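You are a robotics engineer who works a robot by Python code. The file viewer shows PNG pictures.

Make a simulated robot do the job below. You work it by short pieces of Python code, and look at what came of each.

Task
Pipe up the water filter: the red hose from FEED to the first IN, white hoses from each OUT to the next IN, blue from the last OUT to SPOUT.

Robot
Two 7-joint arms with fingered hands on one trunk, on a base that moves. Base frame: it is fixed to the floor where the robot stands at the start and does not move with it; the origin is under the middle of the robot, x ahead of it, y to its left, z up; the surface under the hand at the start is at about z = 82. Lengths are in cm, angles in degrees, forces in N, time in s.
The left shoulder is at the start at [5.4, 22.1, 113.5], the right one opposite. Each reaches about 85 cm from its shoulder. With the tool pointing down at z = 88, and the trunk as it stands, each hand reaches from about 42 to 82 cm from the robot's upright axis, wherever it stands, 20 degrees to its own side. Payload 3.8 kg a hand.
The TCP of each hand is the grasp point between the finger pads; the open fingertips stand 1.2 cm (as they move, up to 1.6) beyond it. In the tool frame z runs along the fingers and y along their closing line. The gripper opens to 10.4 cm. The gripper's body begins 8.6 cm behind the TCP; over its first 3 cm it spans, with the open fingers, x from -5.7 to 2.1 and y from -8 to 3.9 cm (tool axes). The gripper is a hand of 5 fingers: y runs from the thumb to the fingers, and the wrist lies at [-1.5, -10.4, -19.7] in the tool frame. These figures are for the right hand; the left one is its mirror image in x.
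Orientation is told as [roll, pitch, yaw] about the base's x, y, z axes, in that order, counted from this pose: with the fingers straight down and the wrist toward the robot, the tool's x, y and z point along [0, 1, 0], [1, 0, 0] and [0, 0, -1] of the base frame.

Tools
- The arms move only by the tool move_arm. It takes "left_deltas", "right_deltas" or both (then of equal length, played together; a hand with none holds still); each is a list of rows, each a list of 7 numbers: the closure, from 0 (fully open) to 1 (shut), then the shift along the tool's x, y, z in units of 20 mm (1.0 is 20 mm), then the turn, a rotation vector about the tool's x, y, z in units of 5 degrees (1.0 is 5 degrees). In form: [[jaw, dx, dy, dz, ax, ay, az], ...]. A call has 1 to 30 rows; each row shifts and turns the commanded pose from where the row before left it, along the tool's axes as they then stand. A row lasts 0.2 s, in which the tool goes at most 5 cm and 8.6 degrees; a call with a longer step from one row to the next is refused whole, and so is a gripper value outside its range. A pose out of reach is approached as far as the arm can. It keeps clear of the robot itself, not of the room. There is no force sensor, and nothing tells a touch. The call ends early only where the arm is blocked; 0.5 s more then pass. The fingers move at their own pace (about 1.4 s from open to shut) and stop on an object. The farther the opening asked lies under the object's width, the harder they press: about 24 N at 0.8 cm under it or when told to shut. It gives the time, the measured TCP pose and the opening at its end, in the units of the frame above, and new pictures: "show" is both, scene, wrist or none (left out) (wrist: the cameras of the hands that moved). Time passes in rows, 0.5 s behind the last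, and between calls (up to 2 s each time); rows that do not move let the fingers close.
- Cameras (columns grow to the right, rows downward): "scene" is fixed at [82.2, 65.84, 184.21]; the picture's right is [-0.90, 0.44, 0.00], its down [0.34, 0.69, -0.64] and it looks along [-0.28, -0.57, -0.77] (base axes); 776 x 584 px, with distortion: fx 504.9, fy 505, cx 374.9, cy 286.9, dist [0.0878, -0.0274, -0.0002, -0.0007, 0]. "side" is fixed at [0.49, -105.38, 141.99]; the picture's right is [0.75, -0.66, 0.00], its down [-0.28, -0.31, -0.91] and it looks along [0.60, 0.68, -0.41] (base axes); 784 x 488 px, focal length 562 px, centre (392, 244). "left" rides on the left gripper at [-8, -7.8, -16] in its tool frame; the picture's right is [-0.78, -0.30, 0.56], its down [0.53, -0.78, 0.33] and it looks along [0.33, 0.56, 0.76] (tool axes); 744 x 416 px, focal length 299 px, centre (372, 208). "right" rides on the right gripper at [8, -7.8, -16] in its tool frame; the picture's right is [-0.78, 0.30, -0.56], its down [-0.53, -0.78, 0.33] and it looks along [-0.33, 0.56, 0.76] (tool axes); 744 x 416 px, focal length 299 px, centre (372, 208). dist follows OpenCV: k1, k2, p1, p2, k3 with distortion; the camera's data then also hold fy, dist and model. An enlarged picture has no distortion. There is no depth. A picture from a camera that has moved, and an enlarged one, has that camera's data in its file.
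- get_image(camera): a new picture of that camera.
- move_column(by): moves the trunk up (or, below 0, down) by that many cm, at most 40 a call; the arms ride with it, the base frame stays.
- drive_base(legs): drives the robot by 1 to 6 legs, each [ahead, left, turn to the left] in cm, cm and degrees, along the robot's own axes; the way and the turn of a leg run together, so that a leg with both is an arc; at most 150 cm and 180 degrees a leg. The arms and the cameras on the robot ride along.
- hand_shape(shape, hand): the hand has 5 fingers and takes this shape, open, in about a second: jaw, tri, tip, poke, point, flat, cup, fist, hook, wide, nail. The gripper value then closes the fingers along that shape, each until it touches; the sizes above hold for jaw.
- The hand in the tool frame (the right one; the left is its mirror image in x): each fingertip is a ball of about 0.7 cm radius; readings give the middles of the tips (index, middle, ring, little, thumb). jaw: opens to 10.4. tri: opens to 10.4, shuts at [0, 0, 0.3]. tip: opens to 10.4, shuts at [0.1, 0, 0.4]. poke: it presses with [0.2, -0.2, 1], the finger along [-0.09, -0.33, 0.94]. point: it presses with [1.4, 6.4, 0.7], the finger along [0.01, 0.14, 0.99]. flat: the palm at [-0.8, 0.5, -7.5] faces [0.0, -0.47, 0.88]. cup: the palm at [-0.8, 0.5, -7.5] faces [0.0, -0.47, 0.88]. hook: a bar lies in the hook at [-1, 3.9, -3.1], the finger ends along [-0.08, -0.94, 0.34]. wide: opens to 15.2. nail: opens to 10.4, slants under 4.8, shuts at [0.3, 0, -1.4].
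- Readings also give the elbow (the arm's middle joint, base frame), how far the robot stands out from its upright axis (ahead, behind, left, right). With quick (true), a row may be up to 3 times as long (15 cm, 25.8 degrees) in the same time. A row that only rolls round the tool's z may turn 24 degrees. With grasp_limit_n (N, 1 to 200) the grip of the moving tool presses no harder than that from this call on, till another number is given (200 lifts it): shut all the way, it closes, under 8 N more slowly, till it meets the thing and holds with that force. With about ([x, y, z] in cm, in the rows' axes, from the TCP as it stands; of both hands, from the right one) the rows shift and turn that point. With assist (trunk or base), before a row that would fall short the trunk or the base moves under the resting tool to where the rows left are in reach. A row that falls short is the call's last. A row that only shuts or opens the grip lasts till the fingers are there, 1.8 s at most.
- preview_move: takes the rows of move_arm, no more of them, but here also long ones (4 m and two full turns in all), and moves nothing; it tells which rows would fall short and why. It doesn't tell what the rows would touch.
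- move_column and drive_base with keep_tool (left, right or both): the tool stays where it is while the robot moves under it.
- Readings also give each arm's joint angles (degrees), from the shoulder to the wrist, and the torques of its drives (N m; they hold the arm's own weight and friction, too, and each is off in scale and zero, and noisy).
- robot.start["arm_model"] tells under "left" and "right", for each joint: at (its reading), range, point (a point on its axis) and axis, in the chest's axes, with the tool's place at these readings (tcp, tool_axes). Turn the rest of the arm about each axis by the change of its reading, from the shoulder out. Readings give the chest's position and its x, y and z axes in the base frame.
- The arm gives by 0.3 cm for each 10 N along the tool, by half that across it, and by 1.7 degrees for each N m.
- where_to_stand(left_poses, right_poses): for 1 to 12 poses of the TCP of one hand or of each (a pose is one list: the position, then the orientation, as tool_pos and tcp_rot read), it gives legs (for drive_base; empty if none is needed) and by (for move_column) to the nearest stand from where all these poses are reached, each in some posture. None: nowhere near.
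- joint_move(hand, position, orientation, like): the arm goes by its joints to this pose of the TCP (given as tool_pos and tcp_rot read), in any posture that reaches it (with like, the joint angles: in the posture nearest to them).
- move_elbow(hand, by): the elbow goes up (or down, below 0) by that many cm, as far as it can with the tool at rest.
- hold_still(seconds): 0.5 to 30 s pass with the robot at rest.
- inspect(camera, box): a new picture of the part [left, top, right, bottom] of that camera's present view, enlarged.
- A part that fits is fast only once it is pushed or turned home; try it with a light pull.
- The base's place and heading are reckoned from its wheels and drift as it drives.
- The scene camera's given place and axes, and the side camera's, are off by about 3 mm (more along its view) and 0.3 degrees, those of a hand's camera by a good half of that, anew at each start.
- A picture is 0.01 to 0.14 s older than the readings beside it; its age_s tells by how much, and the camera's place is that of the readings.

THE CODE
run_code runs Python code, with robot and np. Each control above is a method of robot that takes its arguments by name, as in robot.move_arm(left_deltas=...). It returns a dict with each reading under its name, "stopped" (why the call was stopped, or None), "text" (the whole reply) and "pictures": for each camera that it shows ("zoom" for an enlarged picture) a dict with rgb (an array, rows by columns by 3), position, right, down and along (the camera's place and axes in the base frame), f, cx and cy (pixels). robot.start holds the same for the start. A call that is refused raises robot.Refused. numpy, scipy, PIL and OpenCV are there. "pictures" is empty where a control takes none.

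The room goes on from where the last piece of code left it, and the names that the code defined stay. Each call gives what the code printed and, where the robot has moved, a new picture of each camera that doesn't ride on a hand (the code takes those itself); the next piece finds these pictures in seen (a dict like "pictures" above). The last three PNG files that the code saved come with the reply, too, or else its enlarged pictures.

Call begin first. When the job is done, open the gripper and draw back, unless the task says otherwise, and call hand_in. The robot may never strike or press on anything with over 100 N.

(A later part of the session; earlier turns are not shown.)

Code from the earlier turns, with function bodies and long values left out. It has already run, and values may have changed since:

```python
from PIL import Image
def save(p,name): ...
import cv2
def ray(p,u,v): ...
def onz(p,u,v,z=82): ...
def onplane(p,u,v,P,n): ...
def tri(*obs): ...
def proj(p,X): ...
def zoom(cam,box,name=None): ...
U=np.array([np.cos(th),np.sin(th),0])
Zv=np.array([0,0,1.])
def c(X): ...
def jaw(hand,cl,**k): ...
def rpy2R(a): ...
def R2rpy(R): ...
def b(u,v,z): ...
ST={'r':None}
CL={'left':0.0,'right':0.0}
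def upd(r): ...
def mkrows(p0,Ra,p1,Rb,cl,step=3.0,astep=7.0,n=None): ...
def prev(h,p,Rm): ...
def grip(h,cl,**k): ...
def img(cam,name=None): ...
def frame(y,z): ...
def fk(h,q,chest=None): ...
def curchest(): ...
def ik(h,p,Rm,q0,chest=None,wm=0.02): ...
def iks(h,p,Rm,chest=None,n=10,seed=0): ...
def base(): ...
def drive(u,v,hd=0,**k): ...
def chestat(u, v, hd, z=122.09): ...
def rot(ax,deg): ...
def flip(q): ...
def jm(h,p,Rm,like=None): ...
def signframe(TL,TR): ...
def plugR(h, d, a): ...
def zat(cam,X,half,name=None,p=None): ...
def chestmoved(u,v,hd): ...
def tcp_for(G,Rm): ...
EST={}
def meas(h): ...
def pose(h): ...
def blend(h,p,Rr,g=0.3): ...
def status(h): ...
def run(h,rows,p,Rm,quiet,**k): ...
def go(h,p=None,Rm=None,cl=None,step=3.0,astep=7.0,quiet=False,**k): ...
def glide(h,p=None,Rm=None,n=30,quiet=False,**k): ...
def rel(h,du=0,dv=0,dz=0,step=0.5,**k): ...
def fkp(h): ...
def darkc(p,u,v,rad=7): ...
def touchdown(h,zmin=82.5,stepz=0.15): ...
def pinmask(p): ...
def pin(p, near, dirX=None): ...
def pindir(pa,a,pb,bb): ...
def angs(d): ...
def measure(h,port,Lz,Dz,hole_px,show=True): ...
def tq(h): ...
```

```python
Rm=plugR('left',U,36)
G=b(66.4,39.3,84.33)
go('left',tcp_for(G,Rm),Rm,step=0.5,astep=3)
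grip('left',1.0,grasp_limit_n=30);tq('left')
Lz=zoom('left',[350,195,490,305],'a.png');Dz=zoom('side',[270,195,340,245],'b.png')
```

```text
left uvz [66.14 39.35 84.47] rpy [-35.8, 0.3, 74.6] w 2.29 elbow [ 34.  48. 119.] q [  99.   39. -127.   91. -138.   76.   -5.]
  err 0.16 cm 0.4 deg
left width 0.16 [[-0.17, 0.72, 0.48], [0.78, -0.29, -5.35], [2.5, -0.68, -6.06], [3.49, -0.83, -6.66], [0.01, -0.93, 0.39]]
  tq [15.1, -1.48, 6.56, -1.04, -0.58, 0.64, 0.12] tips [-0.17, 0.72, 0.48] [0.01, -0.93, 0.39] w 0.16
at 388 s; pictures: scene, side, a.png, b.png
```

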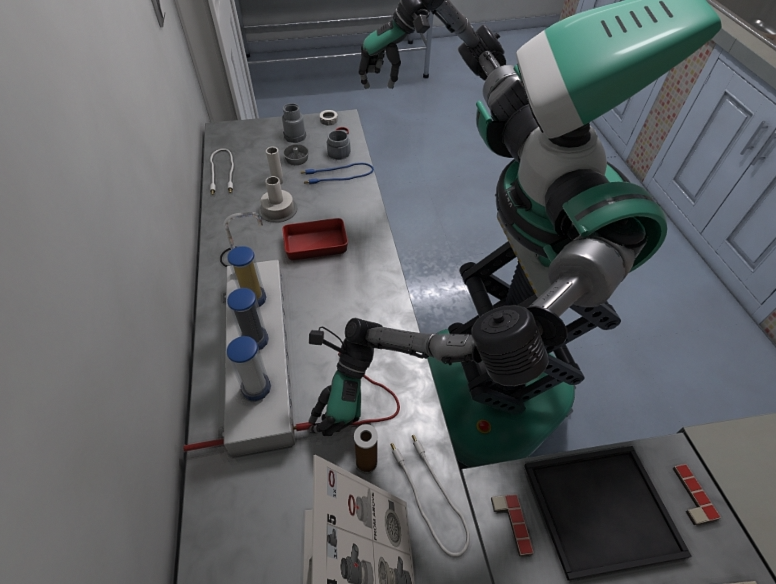

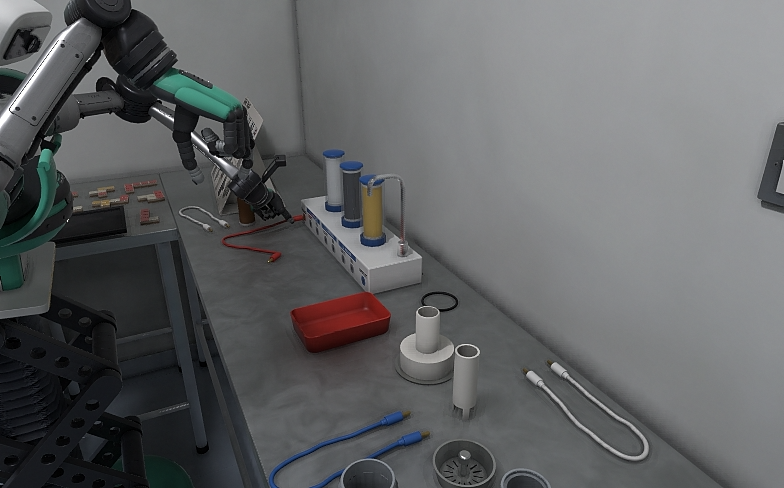

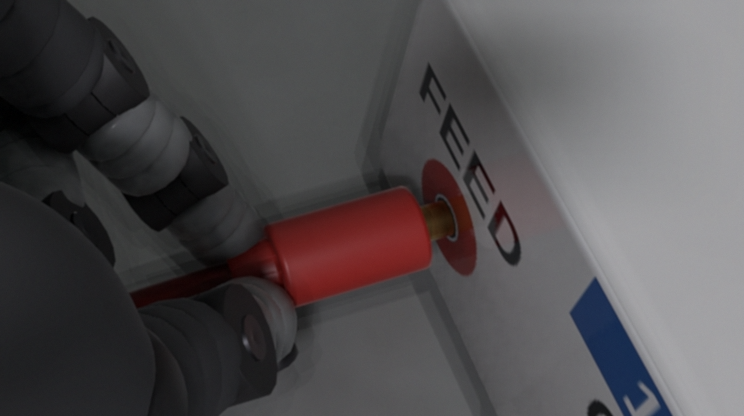

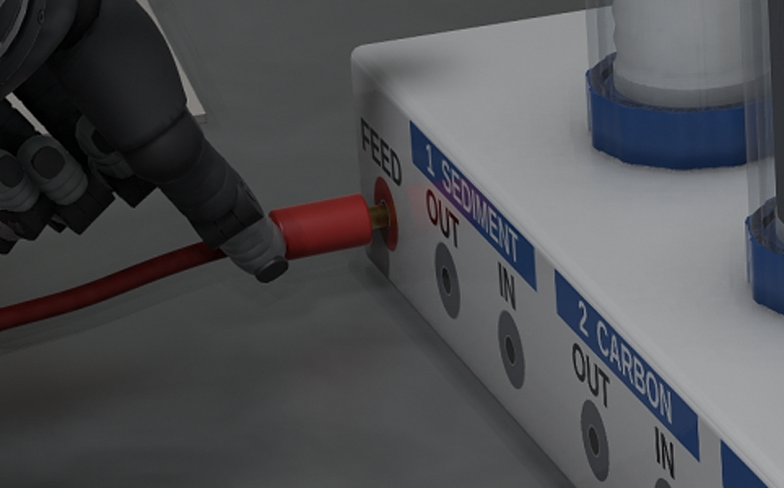

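```python
rel('left',0.6,0,0,step=0.15);tq('left')
Lz=zoom('left',[350,195,490,305],'a.png')
rel('left',0.6,0,0,step=0.15);tq('left')
Lz=zoom('left',[350,195,490,305],'b.png');Dz=zoom('side',[270,195,340,245],'c.png')
```

```text
left uvz [66.34 39.33 84.68] rpy [-35.7, -0.2, 74.7] w 0.13 elbow [ 34.  48. 118.] q [  99.   39. -127.   90. -138.   76.   -6.]
  err 0.45 cm 0.4 deg
  tq [18.22, -1.31, 8.28, -3.65, -1.73, 0.18, 0.23] tips [-0.17, 0.72, 0.48] [0.01, -0.93, 0.39] w 0.13
left uvz [66.38 39.39 84.64] rpy [-35.4, -0.2, 74.8] w 0.13 elbow [ 34.  47. 118.] q [  99.   38. -127.   89. -137.   76.   -6.]
  err 0.87 cm 0.5 deg
  tq [19.53, -2.11, 9.43, -5.87, -2.93, -0.65, 0.41] tips [-0.17, 0.72, 0.48] [0.01, -0.93, 0.39] w 0.13
at 391 s; pictures: scene, side, a.png, b.png, c.png
```

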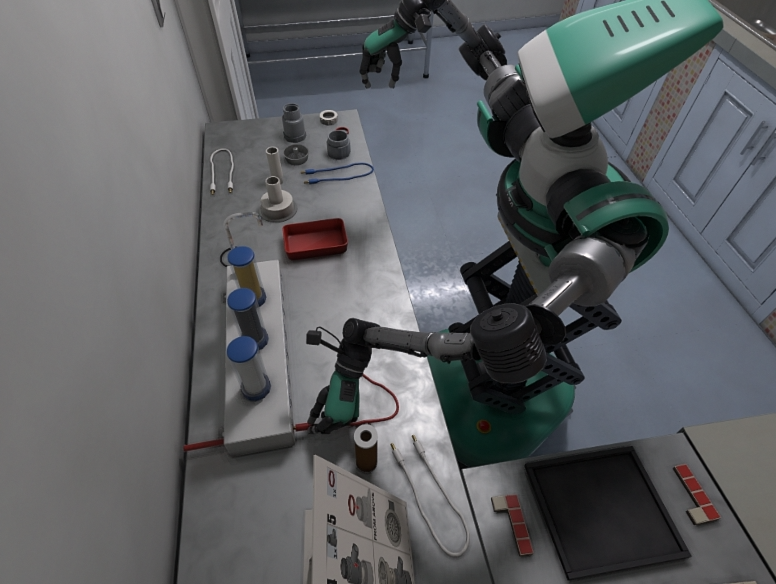

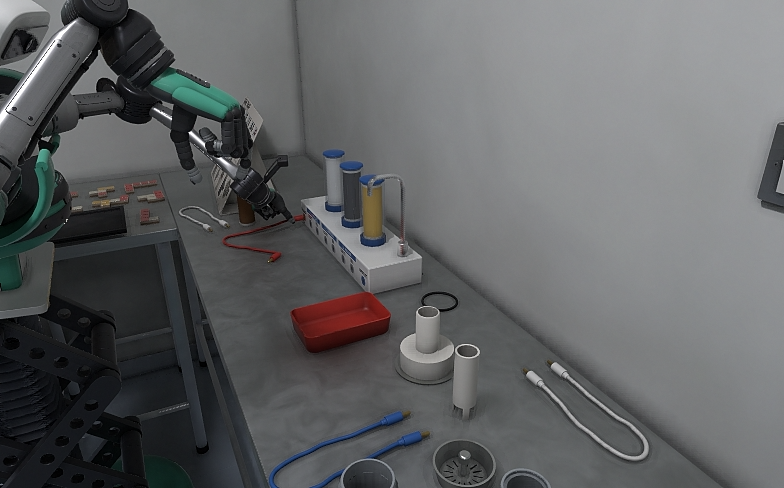

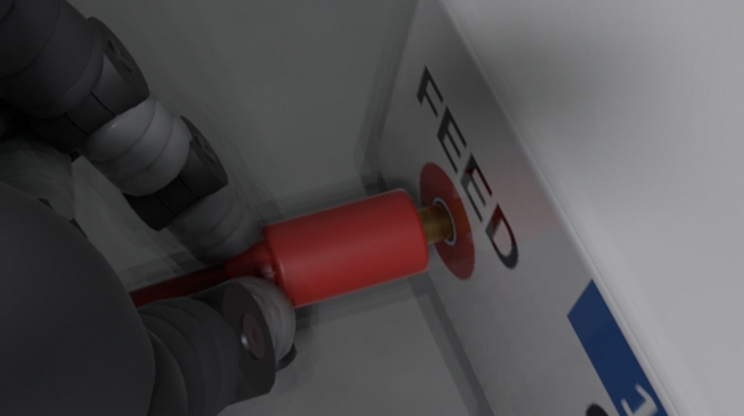

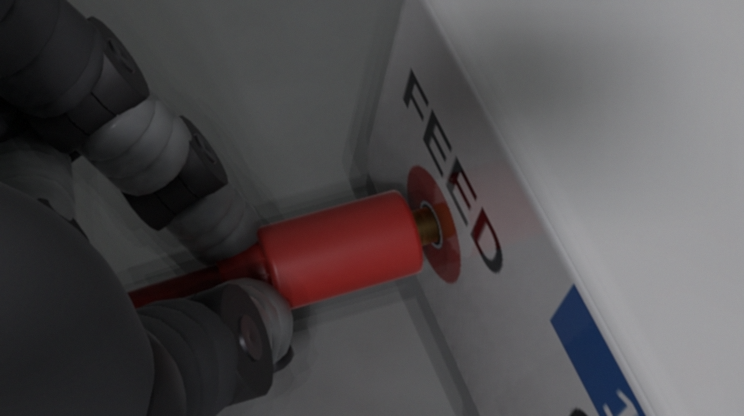

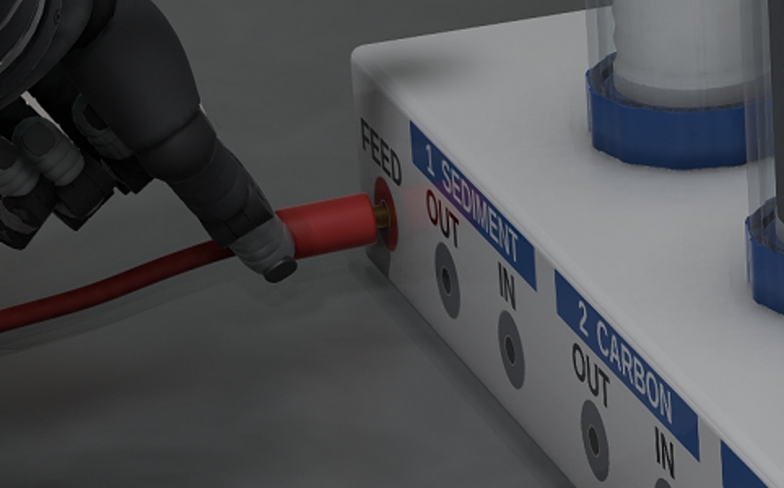

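```python
def force(h,t0):
    q=np.array(ST['r'][h+'_joint angles'],float);P0=fk(h,q)[0];J=[]
    for i in range(7):
        dq=q.copy();dq[i]+=0.5;J.append((fk(h,dq)[0]-P0)/100/np.radians(0.5))
    J=np.array(J);w=np.array([1,1,1,1.5,4,4,4.]);dt=np.array(ST['r'][h+'_joint torques'])-t0
    return c(np.linalg.lstsq(J*w[:,None],dt*w,rcond=None)[0])
t0=np.array([15.1,-1.48,6.56,-1.04,-0.58,0.64,0.12]);print(force('left',t0))
def nudge(h,du=0,dv=0,dz=0,n=3):
    p,Rm=meas(h);r=upd(robot.move_arm(**{h+'_deltas':mkrows(p,Rm,p+b(du,dv,dz),Rm,CL[h],n=n)}));EST.pop(h,None)
for i in range(3):
    nudge('left',0.3);F=force('left',t0);print(c(meas('left')[0]),F,ST['r']['left_fingertips'][0],ST['r']['left_fingertips'][4])
    zoom('left',[350,195,490,305],'abc'[i]+'.png')
    if F[0]>32: break
```

```text
[18.54  2.14 -3.27]
[66.65 39.49 84.67] [22.49  1.8  -4.3 ] [-0.17, 0.72, 0.48] [0.29, -0.88, 0.25]
[66.69 39.51 84.65] [27.85  1.08 -5.46] [-0.17, 0.72, 0.48] [0.29, -0.88, 0.25]
[66.78 39.51 84.57] [34.52  0.36 -5.74] [-0.17, 0.72, 0.48] [0.49, -0.89, 0.17]
at 393 s; pictures: scene, side, a.png, b.png, c.png
```

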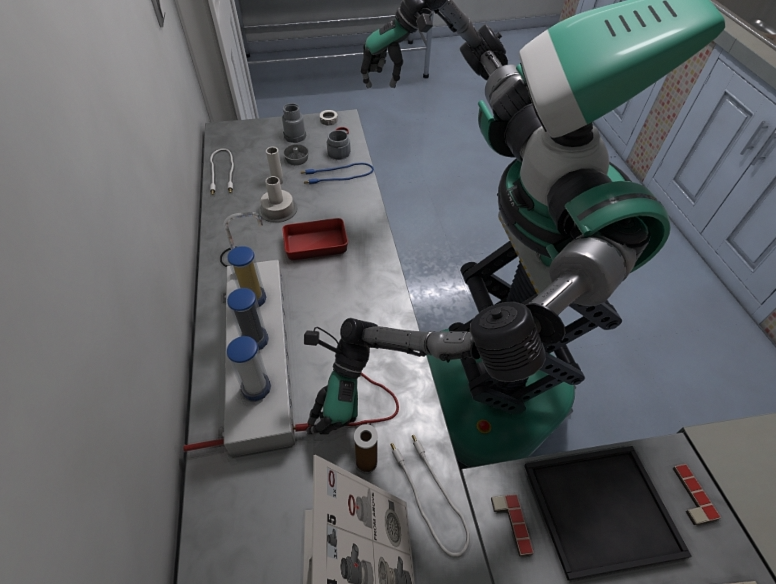

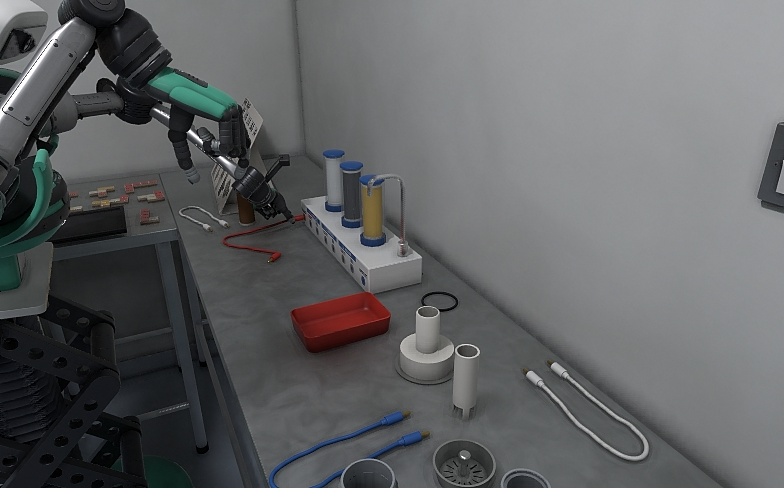

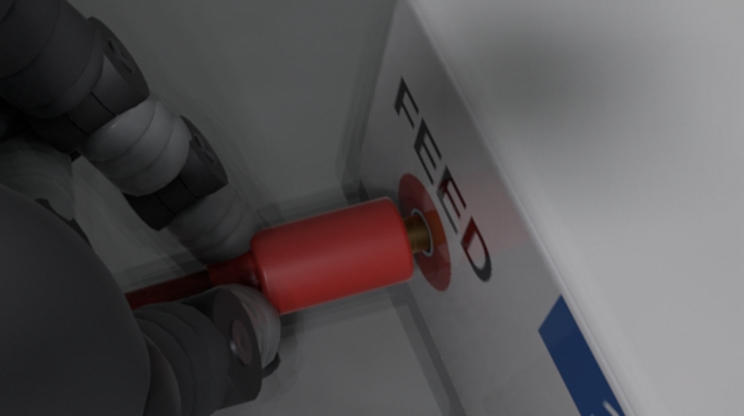

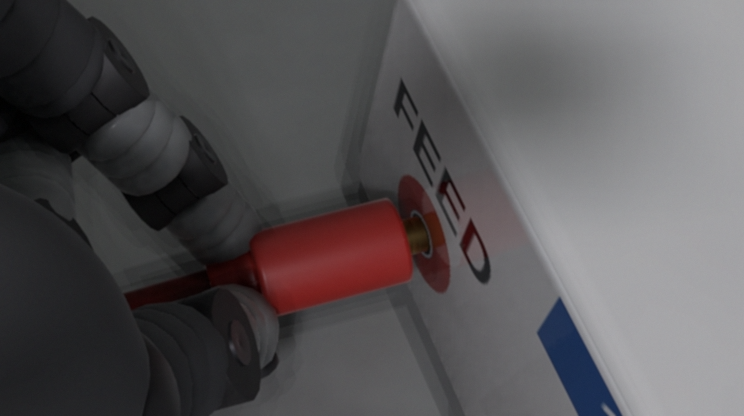

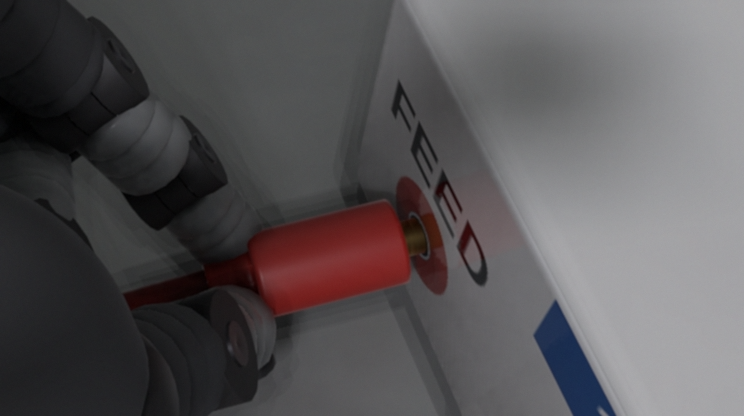

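```python
def mont(ims,name,cols=3):
    h,w=ims[0].shape[:2];rows=(len(ims)+cols-1)//cols;M=np.zeros((rows*h,cols*w,3),np.uint8)
    for i,a in enumerate(ims): M[i//cols*h:(i//cols+1)*h,i%cols*w:(i%cols+1)*w]=a
    Image.fromarray(M).save(name)
def bright(a,g=1.6): return (255*np.clip(np.asarray(a,float)/255,0,1)**(1/g)).astype(np.uint8)
ims=[]
for d in [(-0.45,0,0),(0,0,0.2),(0,0,0.2),(0,0,0.2),(0,-0.15,-0.15),(0,0.3,0)]:
    nudge('left',*d);F=force('left',t0);print(d,c(meas('left')[0]),F)
    ims.append(bright(zoom('side',[270,195,340,245])['rgb'][150:310,220:430]))
mont([cv2.resize(a,None,fx=2,fy=2,interpolation=cv2.INTER_CUBIC) for a in ims],'a.png')
zoom('left',[350,195,490,305],'b.png');
```

```text
(-0.45, 0, 0) [66.74 39.51 84.62] [22.85 -0.03 -2.33]
(0, 0, 0.2) [66.74 39.46 84.76] [22.2  -0.05 -1.14]
(0, 0, 0.2) [66.7  39.49 84.71] [22.9   0.85 -0.63]
(0, 0, 0.2) [67.12 39.54 84.99] [19.29  0.47  1.04]
(0, -0.15, -0.15) [67.26 39.45 85.05] [14.71 -2.22  0.49]
(0, 0.3, 0) [67.27 39.48 85.02] [16.85  0.69 -0.23]
at 398 s; pictures: scene, side, a.png, b.png
```

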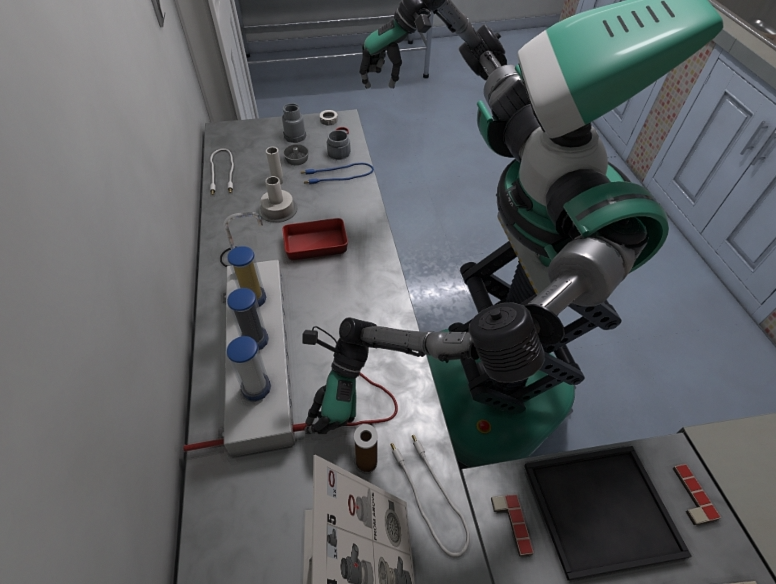

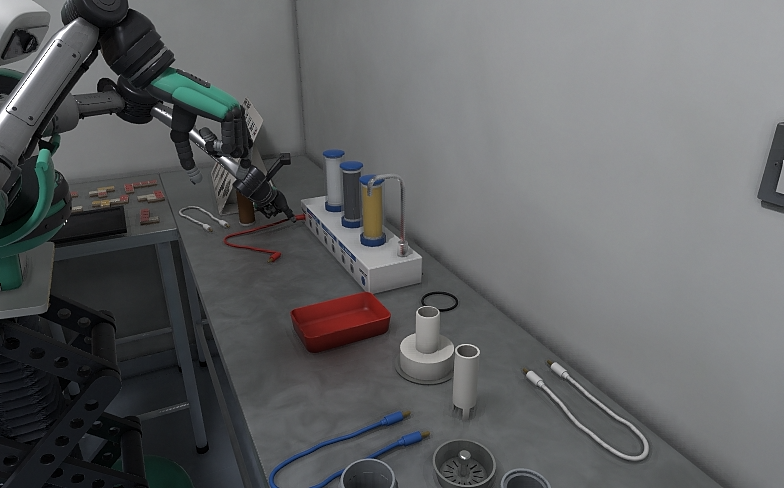

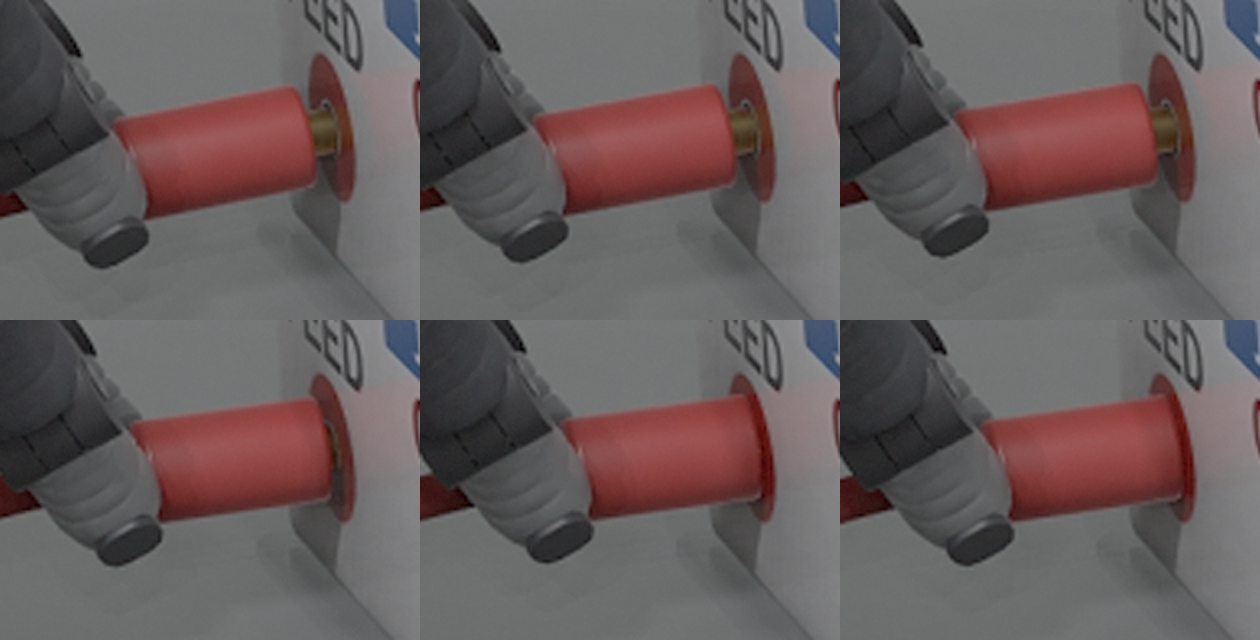

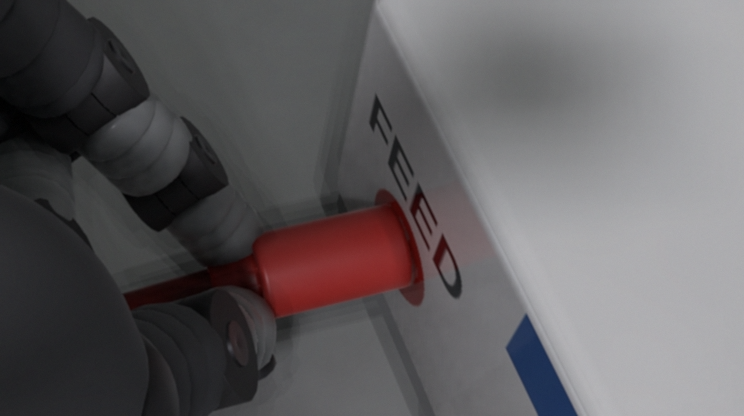

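```python
ims=[]
for d in [(0.45,-0.1,0),(-0.7,0,-0.1),(-0.6,0,-0.1),(-0.3,0,0),(-0.2,0,0)]:
    nudge('left',*d);F=force('left',t0);print(d,c(meas('left')[0]),F)
    ims.append(bright(zoom('side',[270,195,340,245])['rgb'][150:310,220:430]))
    if F[0]<-3.5: break
mont([cv2.resize(a,None,fx=2,fy=2,interpolation=cv2.INTER_CUBIC) for a in ims],'a.png')
```

```text
(0.45, -0.1, 0) [67.17 39.46 84.91] [24.72  0.31 -0.82]
(-0.7, 0, -0.1) [67.07 39.48 84.91] [12.85  0.74 -0.59]
(-0.6, 0, -0.1) [67.05 39.46 84.92] [ 2.53  0.05 -1.59]
(-0.3, 0, 0) [66.94 39.51 84.98] [-4.06  0.4  -0.63]
at 401 s; pictures: scene, side, a.png
```

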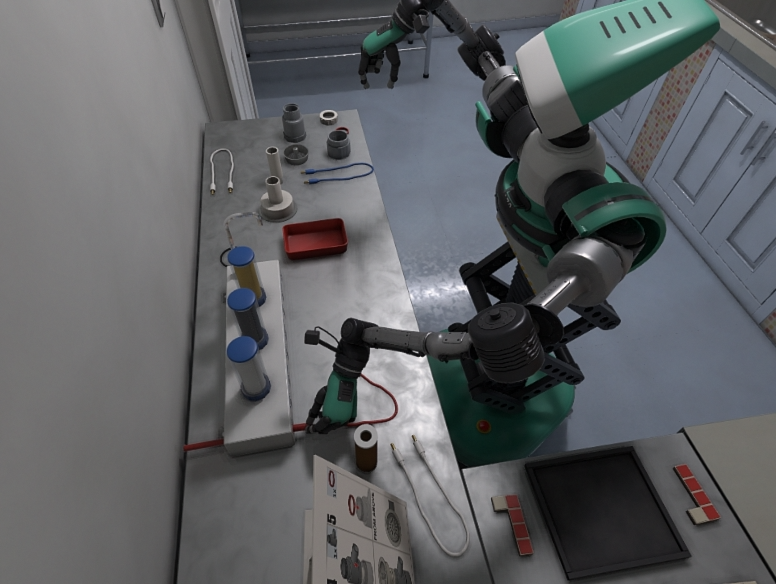

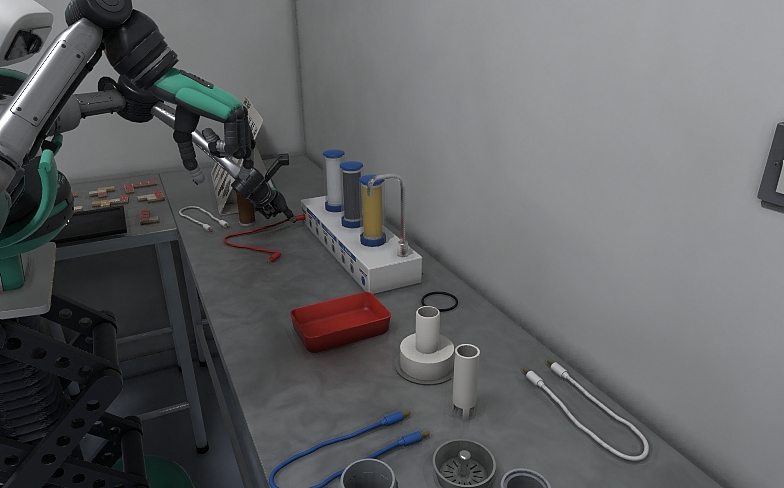

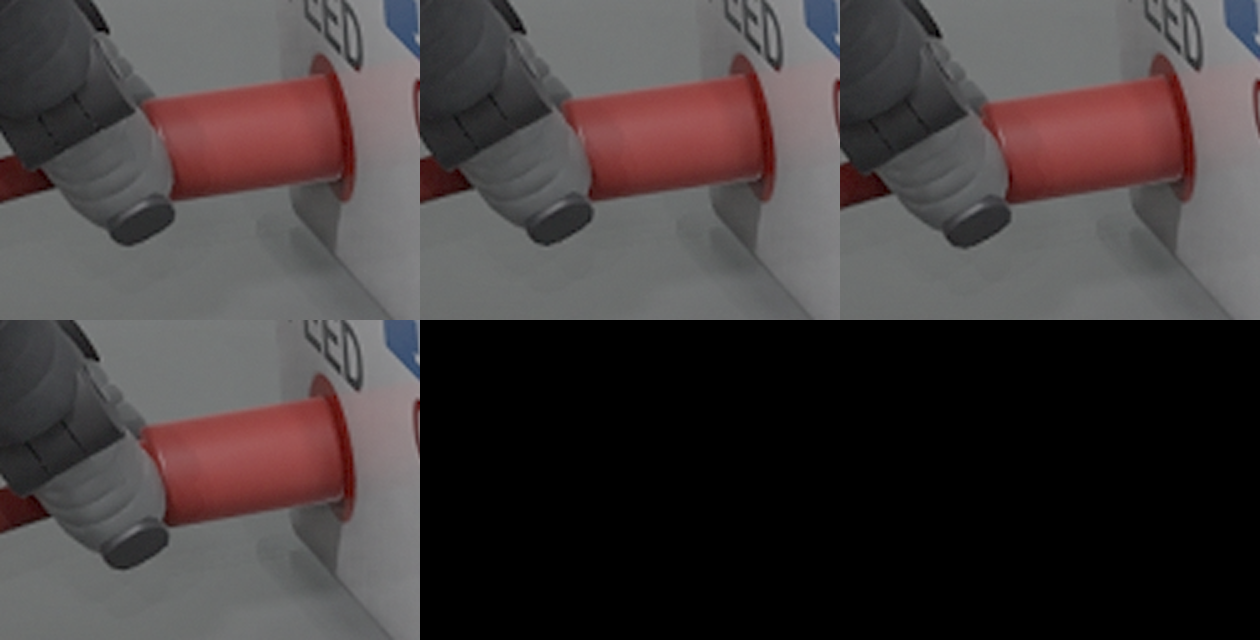

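```python
nudge('left',0.8);print(force('left',t0))
nudge('left',-0.6);print(force('left',t0))
grip('left',0.76);EST.pop('left',None)
p,Rm=pose('left')
go('left',p+b(0.3,0,3),plugR('left',U,25),step=1)
go('left',b(60,27,94),plugR('left',U,22),cl=0.7)
La=img('left','a.png');Dz=zoom('side',[205,195,345,285],'b.png')
```

```text
[ 9.32  0.64 -1.71]
[-1.73 -1.37 -0.64]
left width 2.65 [[0.0, 1.97, 0.42], [0.89, -0.45, -4.69], [2.49, -0.69, -5.55], [3.74, -0.82, -6.29], [-0.07, -2.08, 0.24]]
left uvz [67.31 39.36 87.84] rpy [-24.9, 0.2, 74.8] w 2.62 elbow [ 34.  47. 120.] q [ 104.   37. -124.   85. -123.   78.  -23.]
  err 0.12 cm 0.3 deg
left uvz [59.91 26.94 94.06] rpy [-22.1, 0.0, 74.6] w 3.1 elbow [ 36.  43. 124.] q [ 110.   30. -118.  101. -112.   96.  -12.]
  err 0.13 cm 0.1 deg
at 407 s; pictures: scene, side, a.png, b.png
```

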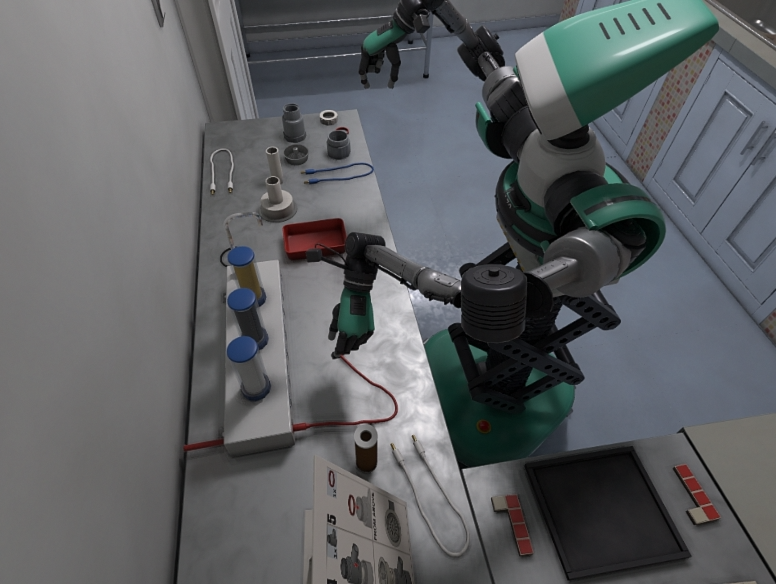

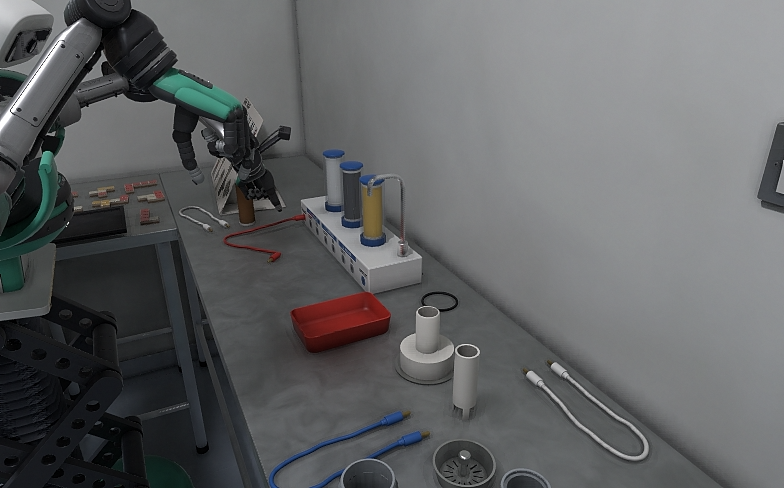

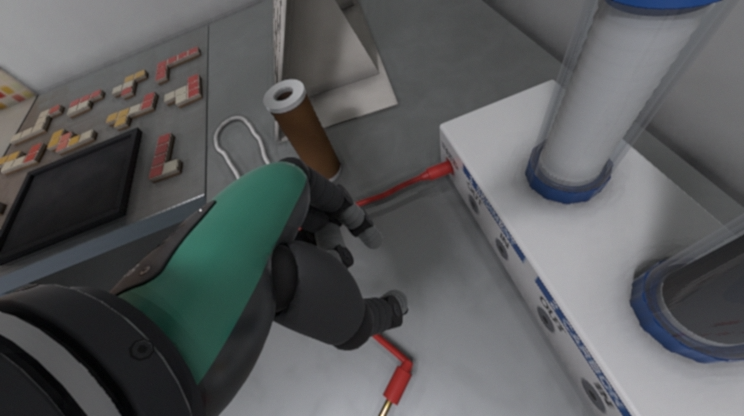

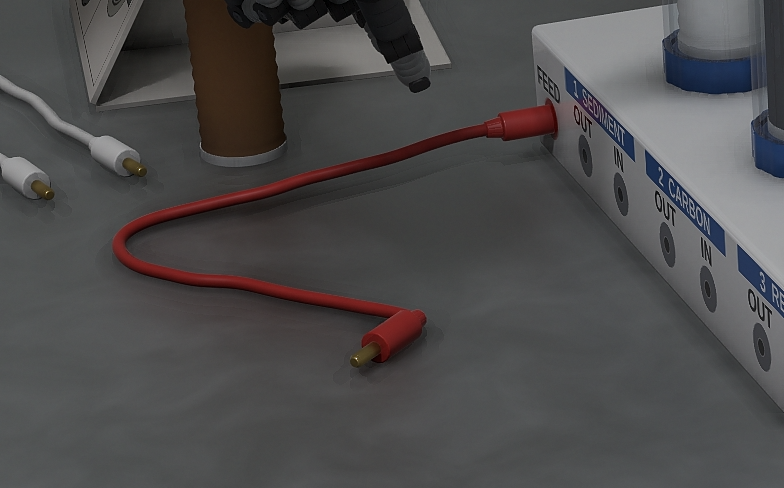

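```python
ZP=82.75
T=onz(Dz,353,362,ZP);E=onz(Dz,422,317,ZP);print(c(T),c(E),c(onz(La,408,366,ZP)),c(onz(La,383,414,ZP)))
E=onz(La,408,366,ZP);d2=onz(La,383,414,ZP)-E;d2/=np.linalg.norm(d2);T=E+d2*5;print(angs(d2))
G=T-d2*3.15
def turn_to(h,p,yaw0,yaw1,a=22,**k):
    # turn through the given headings, so that the way round is chosen by me
    p0,_=pose(h);n=int(np.ceil(abs(yaw1-yaw0)/80)) or 1;ok=True
    for i in range(1,n+1):
        y=np.radians(yaw0+(yaw1-yaw0)*i/n)
        ok=go(h,p0+(np.array(p)-p0)*i/n,plugR(h,b(np.cos(y),np.sin(y),0),a),quiet=i<n,**k)
        if not ok: break
    return ok
q,e,m=ik('left',G+Zv*0.4,plugR('left',d2,22),[90,40,-100,90,-110,50,-140]);print(q,e,m)
```

```text
[54.82 19.17 82.75] [58.82 22.33 82.75] [58.47 22.12 82.75] [55.26 19.51 82.75]
[-141.    0.]
[  85.08   50.79 -102.39  100.01  -90.     34.04 -172.  ] 7.22204047892846 6.597247192985378e-10
at 407 s; pictures: none, as the robot has not moved
```

```python
for a in [22,10]:
    Rm=plugR('left',d2,a)
    print(a,[(np.round(q),round(m)) for q,e,m in iks('left',G+Zv*0.4,Rm,n=14)])
    for bu,bv,hd in [(6,18,0),(0,18,0),(6,18,-25),(0,18,-25)]:
        q,e,m=ik('left',G+Zv*0.4,Rm,[70,50,-100,100,-130,40,-130],chestmoved(bu,bv,hd));print('  ',bu,bv,hd,np.round(q),round(e,1),round(m))
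```

```text
22 [(array([ 49.,  41., -51.,  82.,  90., -63., -23.]), 52), (array([ 39.,  31., -31.,  82.,  76., -75., -24.]), 40), (array([  83.,   47., -101.,   82.,  -55.,   42.,  149.]), 23)]
   6 18 0 [  79.   40.  -95.   93.  -90.   37. -172.] 4.4 0
   0 18 0 [  80.   34.  -94.   83.  -90.   38. -172.] 7.0 0
   6 18 -25 [  62.   77.  -81.  110.  -90.   31. -172.] 2.4 0
   0 18 -25 [  65.   71.  -80.  100.  -90.   35. -172.] 4.5 0
10 [(array([ 51.,  45., -56.,  93.,  79., -57., -16.]), 51), (array([ 33.,  28., -26.,  93.,  61., -75., -23.]), 40), (array([ 80.,  50., -95.,  93., -82.,  39., 164.]), 8)]
   6 18 0 [  93.   37. -112.   93.  -90.   28. -172.] 1.2 0
   0 18 0 [  91.   32. -110.   83.  -90.   29. -172.] 3.8 0
   6 18 -25 [  66.   78.  -85.  113. -104.   32. -166.] 0.0 6
   0 18 -25 [  99.   69. -120.  101.  -90.   25. -172.] 1.1 0
at 407 s; pictures: none, as the robot has not moved
```

```python
def path(h,poses,quiet=False,step=1.0,astep=6):
    p0,Ra=pose(h);rows=[]
    for p,Rm in poses:
        rows+=mkrows(p0,Ra,p,Rm,CL[h],step,astep);p0,Ra=p,Rm
    return run(h,rows,p0,Ra,quiet)
def hd(deg): y=np.radians(deg);return b(np.cos(y),np.sin(y),0)
E=b(58.5,22.15,0)
def arc(ang,z,rad=3.6): return E+hd(ang)*rad+Zv*z,plugR('left',hd(ang+90),12)
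p,Rm=arc(-178,90)
go('left',p,Rm,cl=0.95,grasp_limit_n=8)
go('left',*arc(-178,85.5),step=1.5)
Lz=zoom('left',[280,160,520,340],'a.png');Dz=zoom('side',[205,195,345,285],'b.png')
```

```text
left uvz [54.91 22.14 90.1 ] rpy [-12.1, -0.2, -13.3] w 0.78 elbow [ 29.  53. 122.] q [ 111.   54. -124.  121. -134.   48.  -86.]
  err 0.15 cm 0.2 deg
left uvz [54.82 21.94 85.47] rpy [-12.0, -0.1, -13.2] w 0.78 elbow [ 30.  52. 120.] q [ 104.   52. -124.  118. -142.   46.  -81.]
  err 0.12 cm 0.2 deg
at 411 s; pictures: scene, side, a.png, b.png
```

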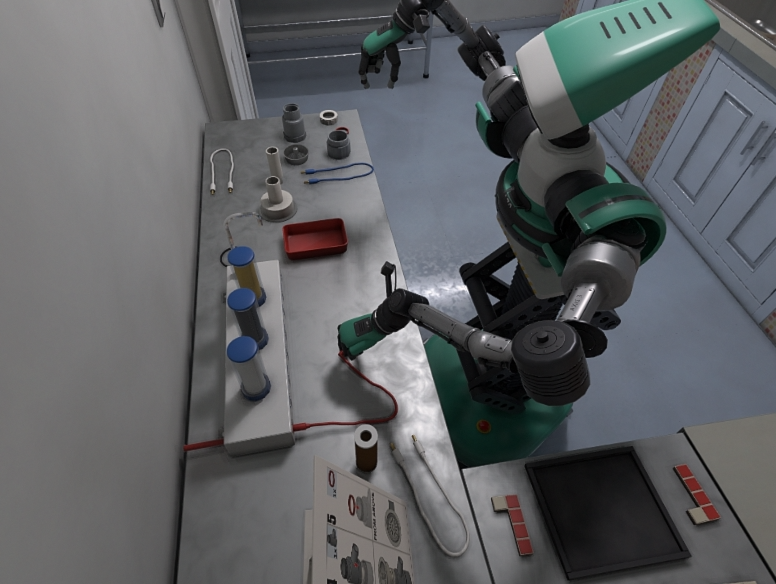

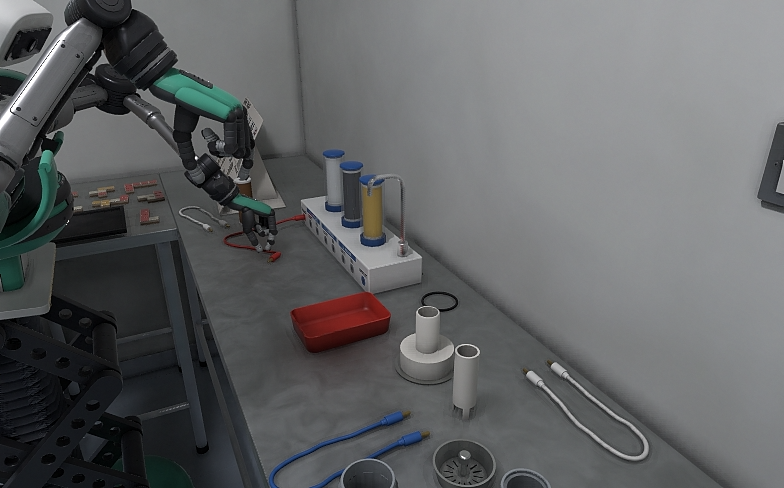

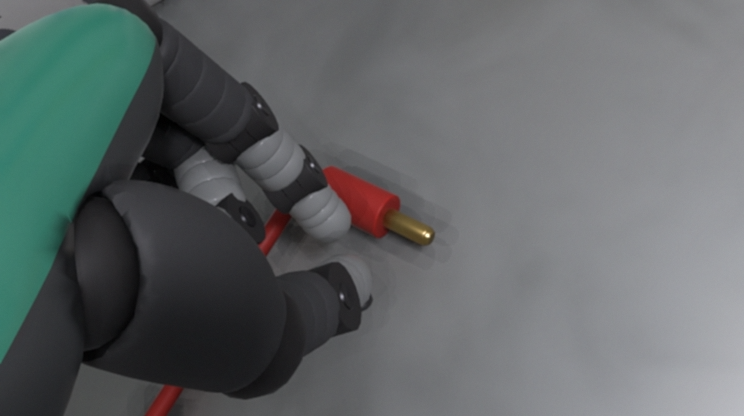

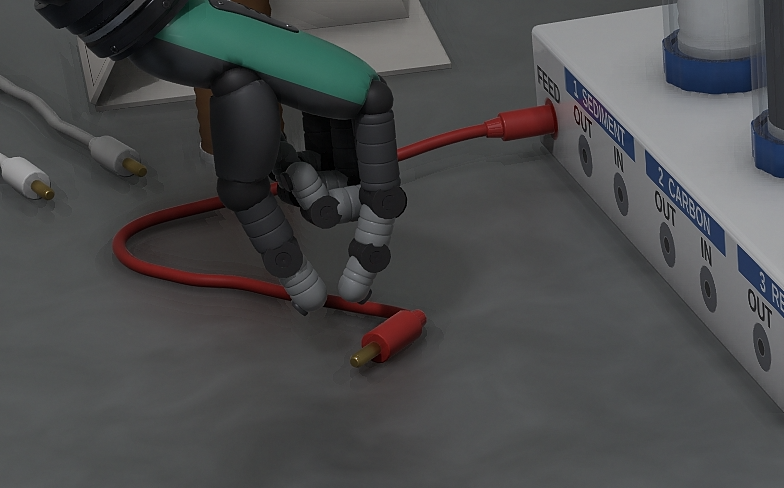

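```python
go('left',*arc(-180,83.5),step=0.7)
path('left',[arc(a,83.5) for a in range(-170,-59,10)],step=0.7)
p,Rm=pose('left');go('left',p+Zv*6,step=1.5,cl=0.7,quiet=True)
La=img('left','a.png');Dz=zoom('side',[205,195,345,285],'b.png')
```

```text
left uvz [54.77 22.16 83.63] rpy [-11.9, 0.3, -15.6] w 0.78 elbow [ 30.  52. 119.] q [ 102.   51. -125.  115. -144.   43.  -83.]
  err 0.18 cm 0.4 deg
left uvz [60.34 19.06 83.52] rpy [-11.6, 0.0, 104.3] w 0.78 elbow [ 38.  30. 111.] q [  81.    3.  -96.   52. -114.  111.   -7.]
  err 0.05 cm 0.5 deg
at 419 s; pictures: scene, side, a.png, b.png
```

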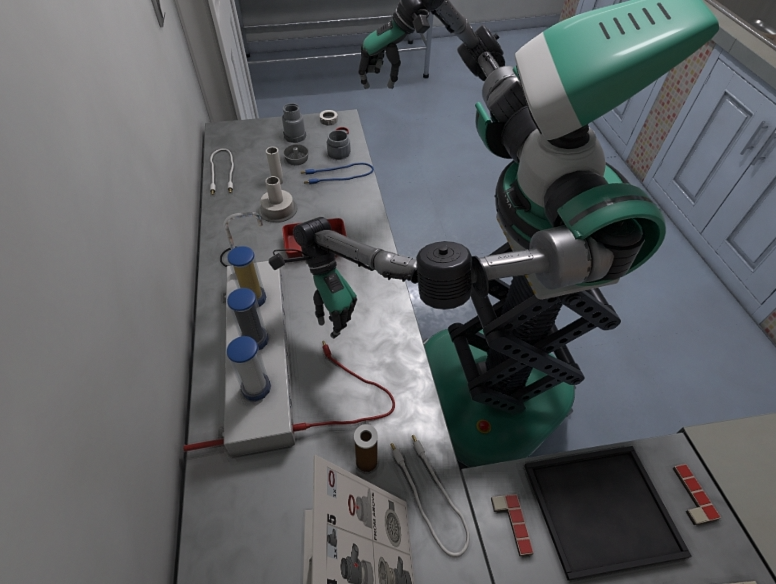

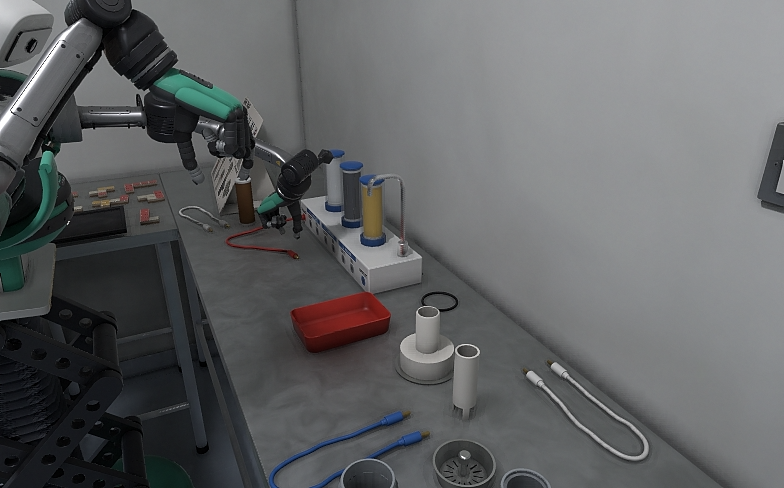

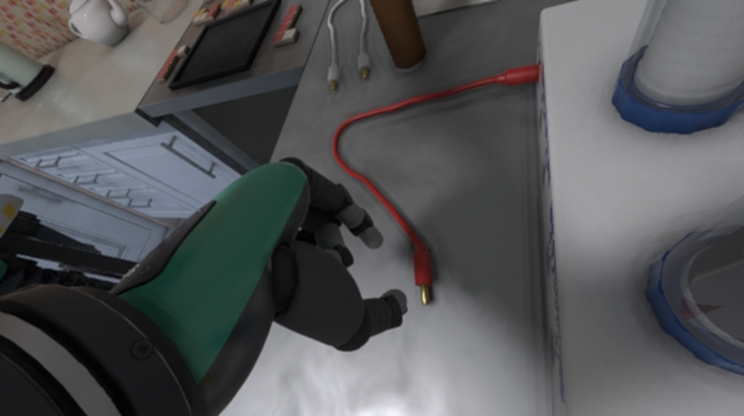

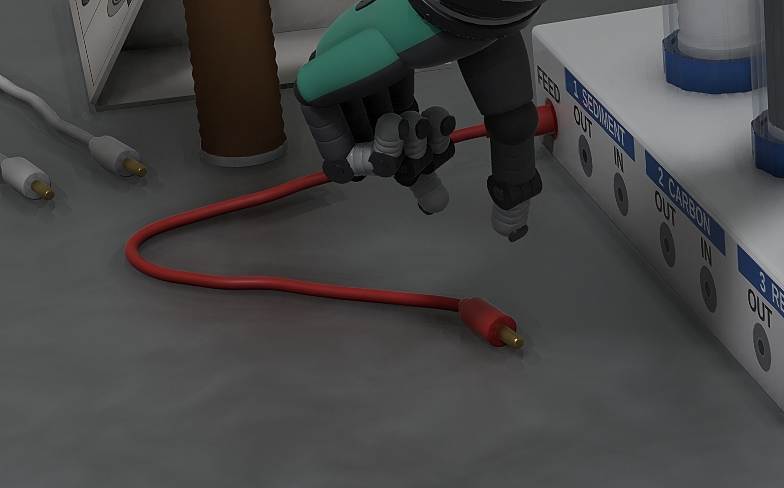

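```python
def locate(h,Tg,dg,name='a.png'):
    # close look at a plug that lies on the counter: Tg rough tip, dg rough heading
    Z=zat(h,Tg-dg*2.5,80);a=pin(Z,Tg-dg*0.7,dg)
    T=onz(Z,*a[1],ZP);B=onz(Z,*a[0],ZP);d=(T-B)/np.linalg.norm(T-B)
    im=bright(Z['rgb'],1.3).copy()
    for s in (0,1.55,4.15,4.95): cv2.circle(im,tuple(int(round(x)) for x in proj(Z,T-d*s)),3,(0,255,0),-1)
    Image.fromarray(im).save(name);print('tip',c(T),'heading',angs(d)[0],'pin len',round(np.linalg.norm(T-B),2))
    return T,d,Z
T=onz(La,426,303,ZP);E=onz(La,419,243,ZP);d=(T-E)/np.linalg.norm(T-E);print(c(T),angs(d))
A=28
Rm=plugR('left',d,A)
turn_to('left',tcp_for(T-d*3.15,Rm)+Zv*4,30,angs(d)[0],a=A)
T,d,Z=locate('left',T,d)
```

```text
[62.14 17.93 82.75] [-76.7   0. ]
left uvz [61.23 21.22 87.16] rpy [-27.9, -0.1, -2.2] w 3.32 elbow [ 31.  52. 120.] q [ 103.   49. -124.  107. -145.   35.  -64.]
  err 0.19 cm 0.2 deg
tip [61.88 17.93 82.75] heading -79.1 pin len 1.52
at 423 s; pictures: scene, side, a.png
```

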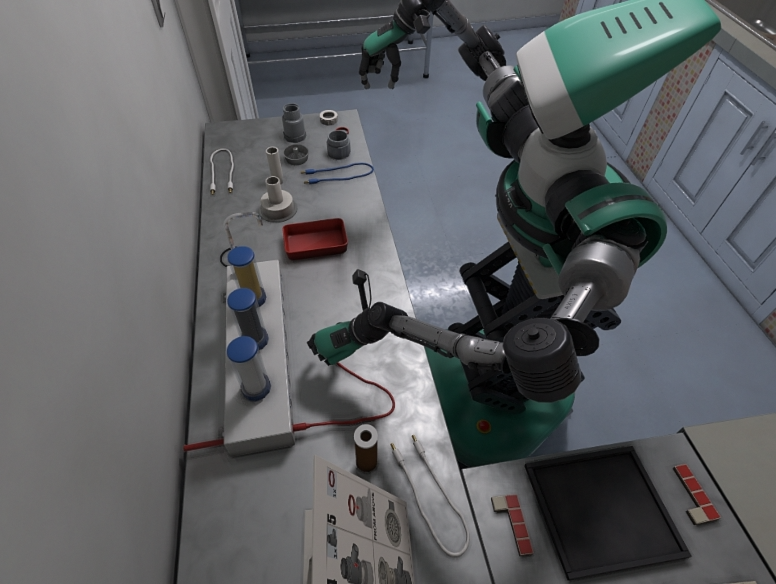

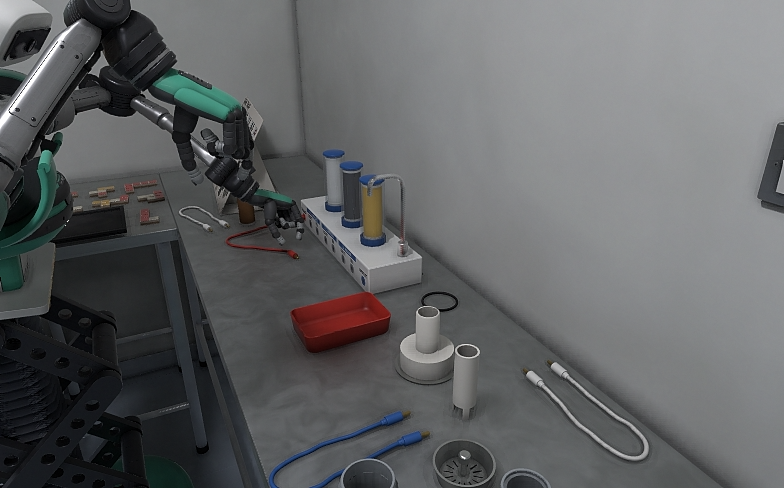

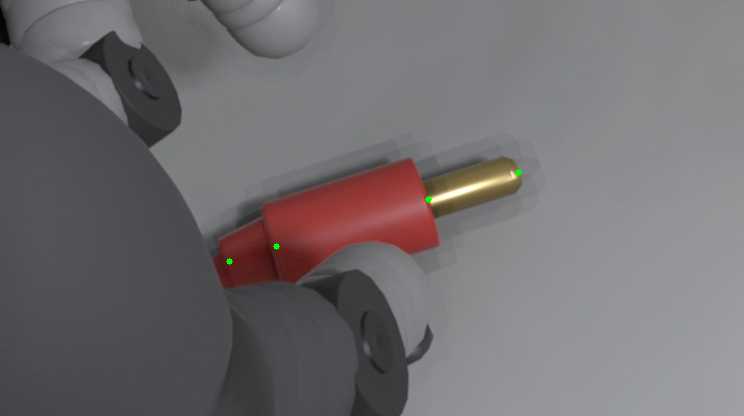

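```python
def pick(h,T,d,a=28,back=3.2,cl=0.75,lift=1.7,F=24):
    G=T-d*back;G[2]=ZP;Rm=plugR(h,d,a)
    go(h,tcp_for(G,Rm)+Zv*2.4,Rm,cl=cl,step=1.2,quiet=True)
    go(h,tcp_for(G,Rm)+Zv*0.75,Rm,step=0.6,quiet=True)
    touchdown(h)
    rel(h,0,0,0.12,quiet=True)
    grip(h,1.0,grasp_limit_n=14);grip(h,1.0,grasp_limit_n=F)
    rel(h,0,0,lift,step=0.5);tq(h)
pick('left',T,d,A)
Lz=zoom('left',[330,205,470,315],'b.png');Dz=zoom('side',[235,205,345,275],'c.png')
```

```text
cmd 83.67 meas 83.67 fk 83.67 tq 21.2
  cmd 83.52 meas 83.58 fk 83.59 tq 21.5
  cmd 83.37 meas 83.38 fk 83.44 tq 20.9
  cmd 83.22 meas 83.24 fk 83.21 tq 21.3
  cmd 83.07 meas 83.13 fk 83.21 tq 19.1
  cmd 82.92 meas 83.09 fk 83.26 tq 16.8
left width 1.09 [[-0.16, 1.23, 0.35], [0.87, -0.35, -4.91], [2.52, -0.73, -5.71], [3.59, -0.85, -6.41], [-0.24, -1.26, 0.29]]
left width 0.88 [[-0.14, 1.16, 0.34], [0.92, -0.38, -5.48], [2.49, -0.75, -6.34], [3.66, -0.65, -6.84], [-0.16, -1.09, 0.3]]
left uvz [61.37 21.21 84.7 ] rpy [-27.9, 0.0, -4.5] w 0.9 elbow [ 31.  52. 118.] q [  98.   49. -121.  104. -147.   32.  -66.]
  err 0.16 cm 0.0 deg
  tq [13.7, -0.14, 7.86, 0.51, -0.21, -0.01, 0.06] tips [-0.06, 1.22, 0.41] [-0.1, -1.16, 0.33] w 0.9
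at 432 s; pictures: scene, side, b.png, c.png
```

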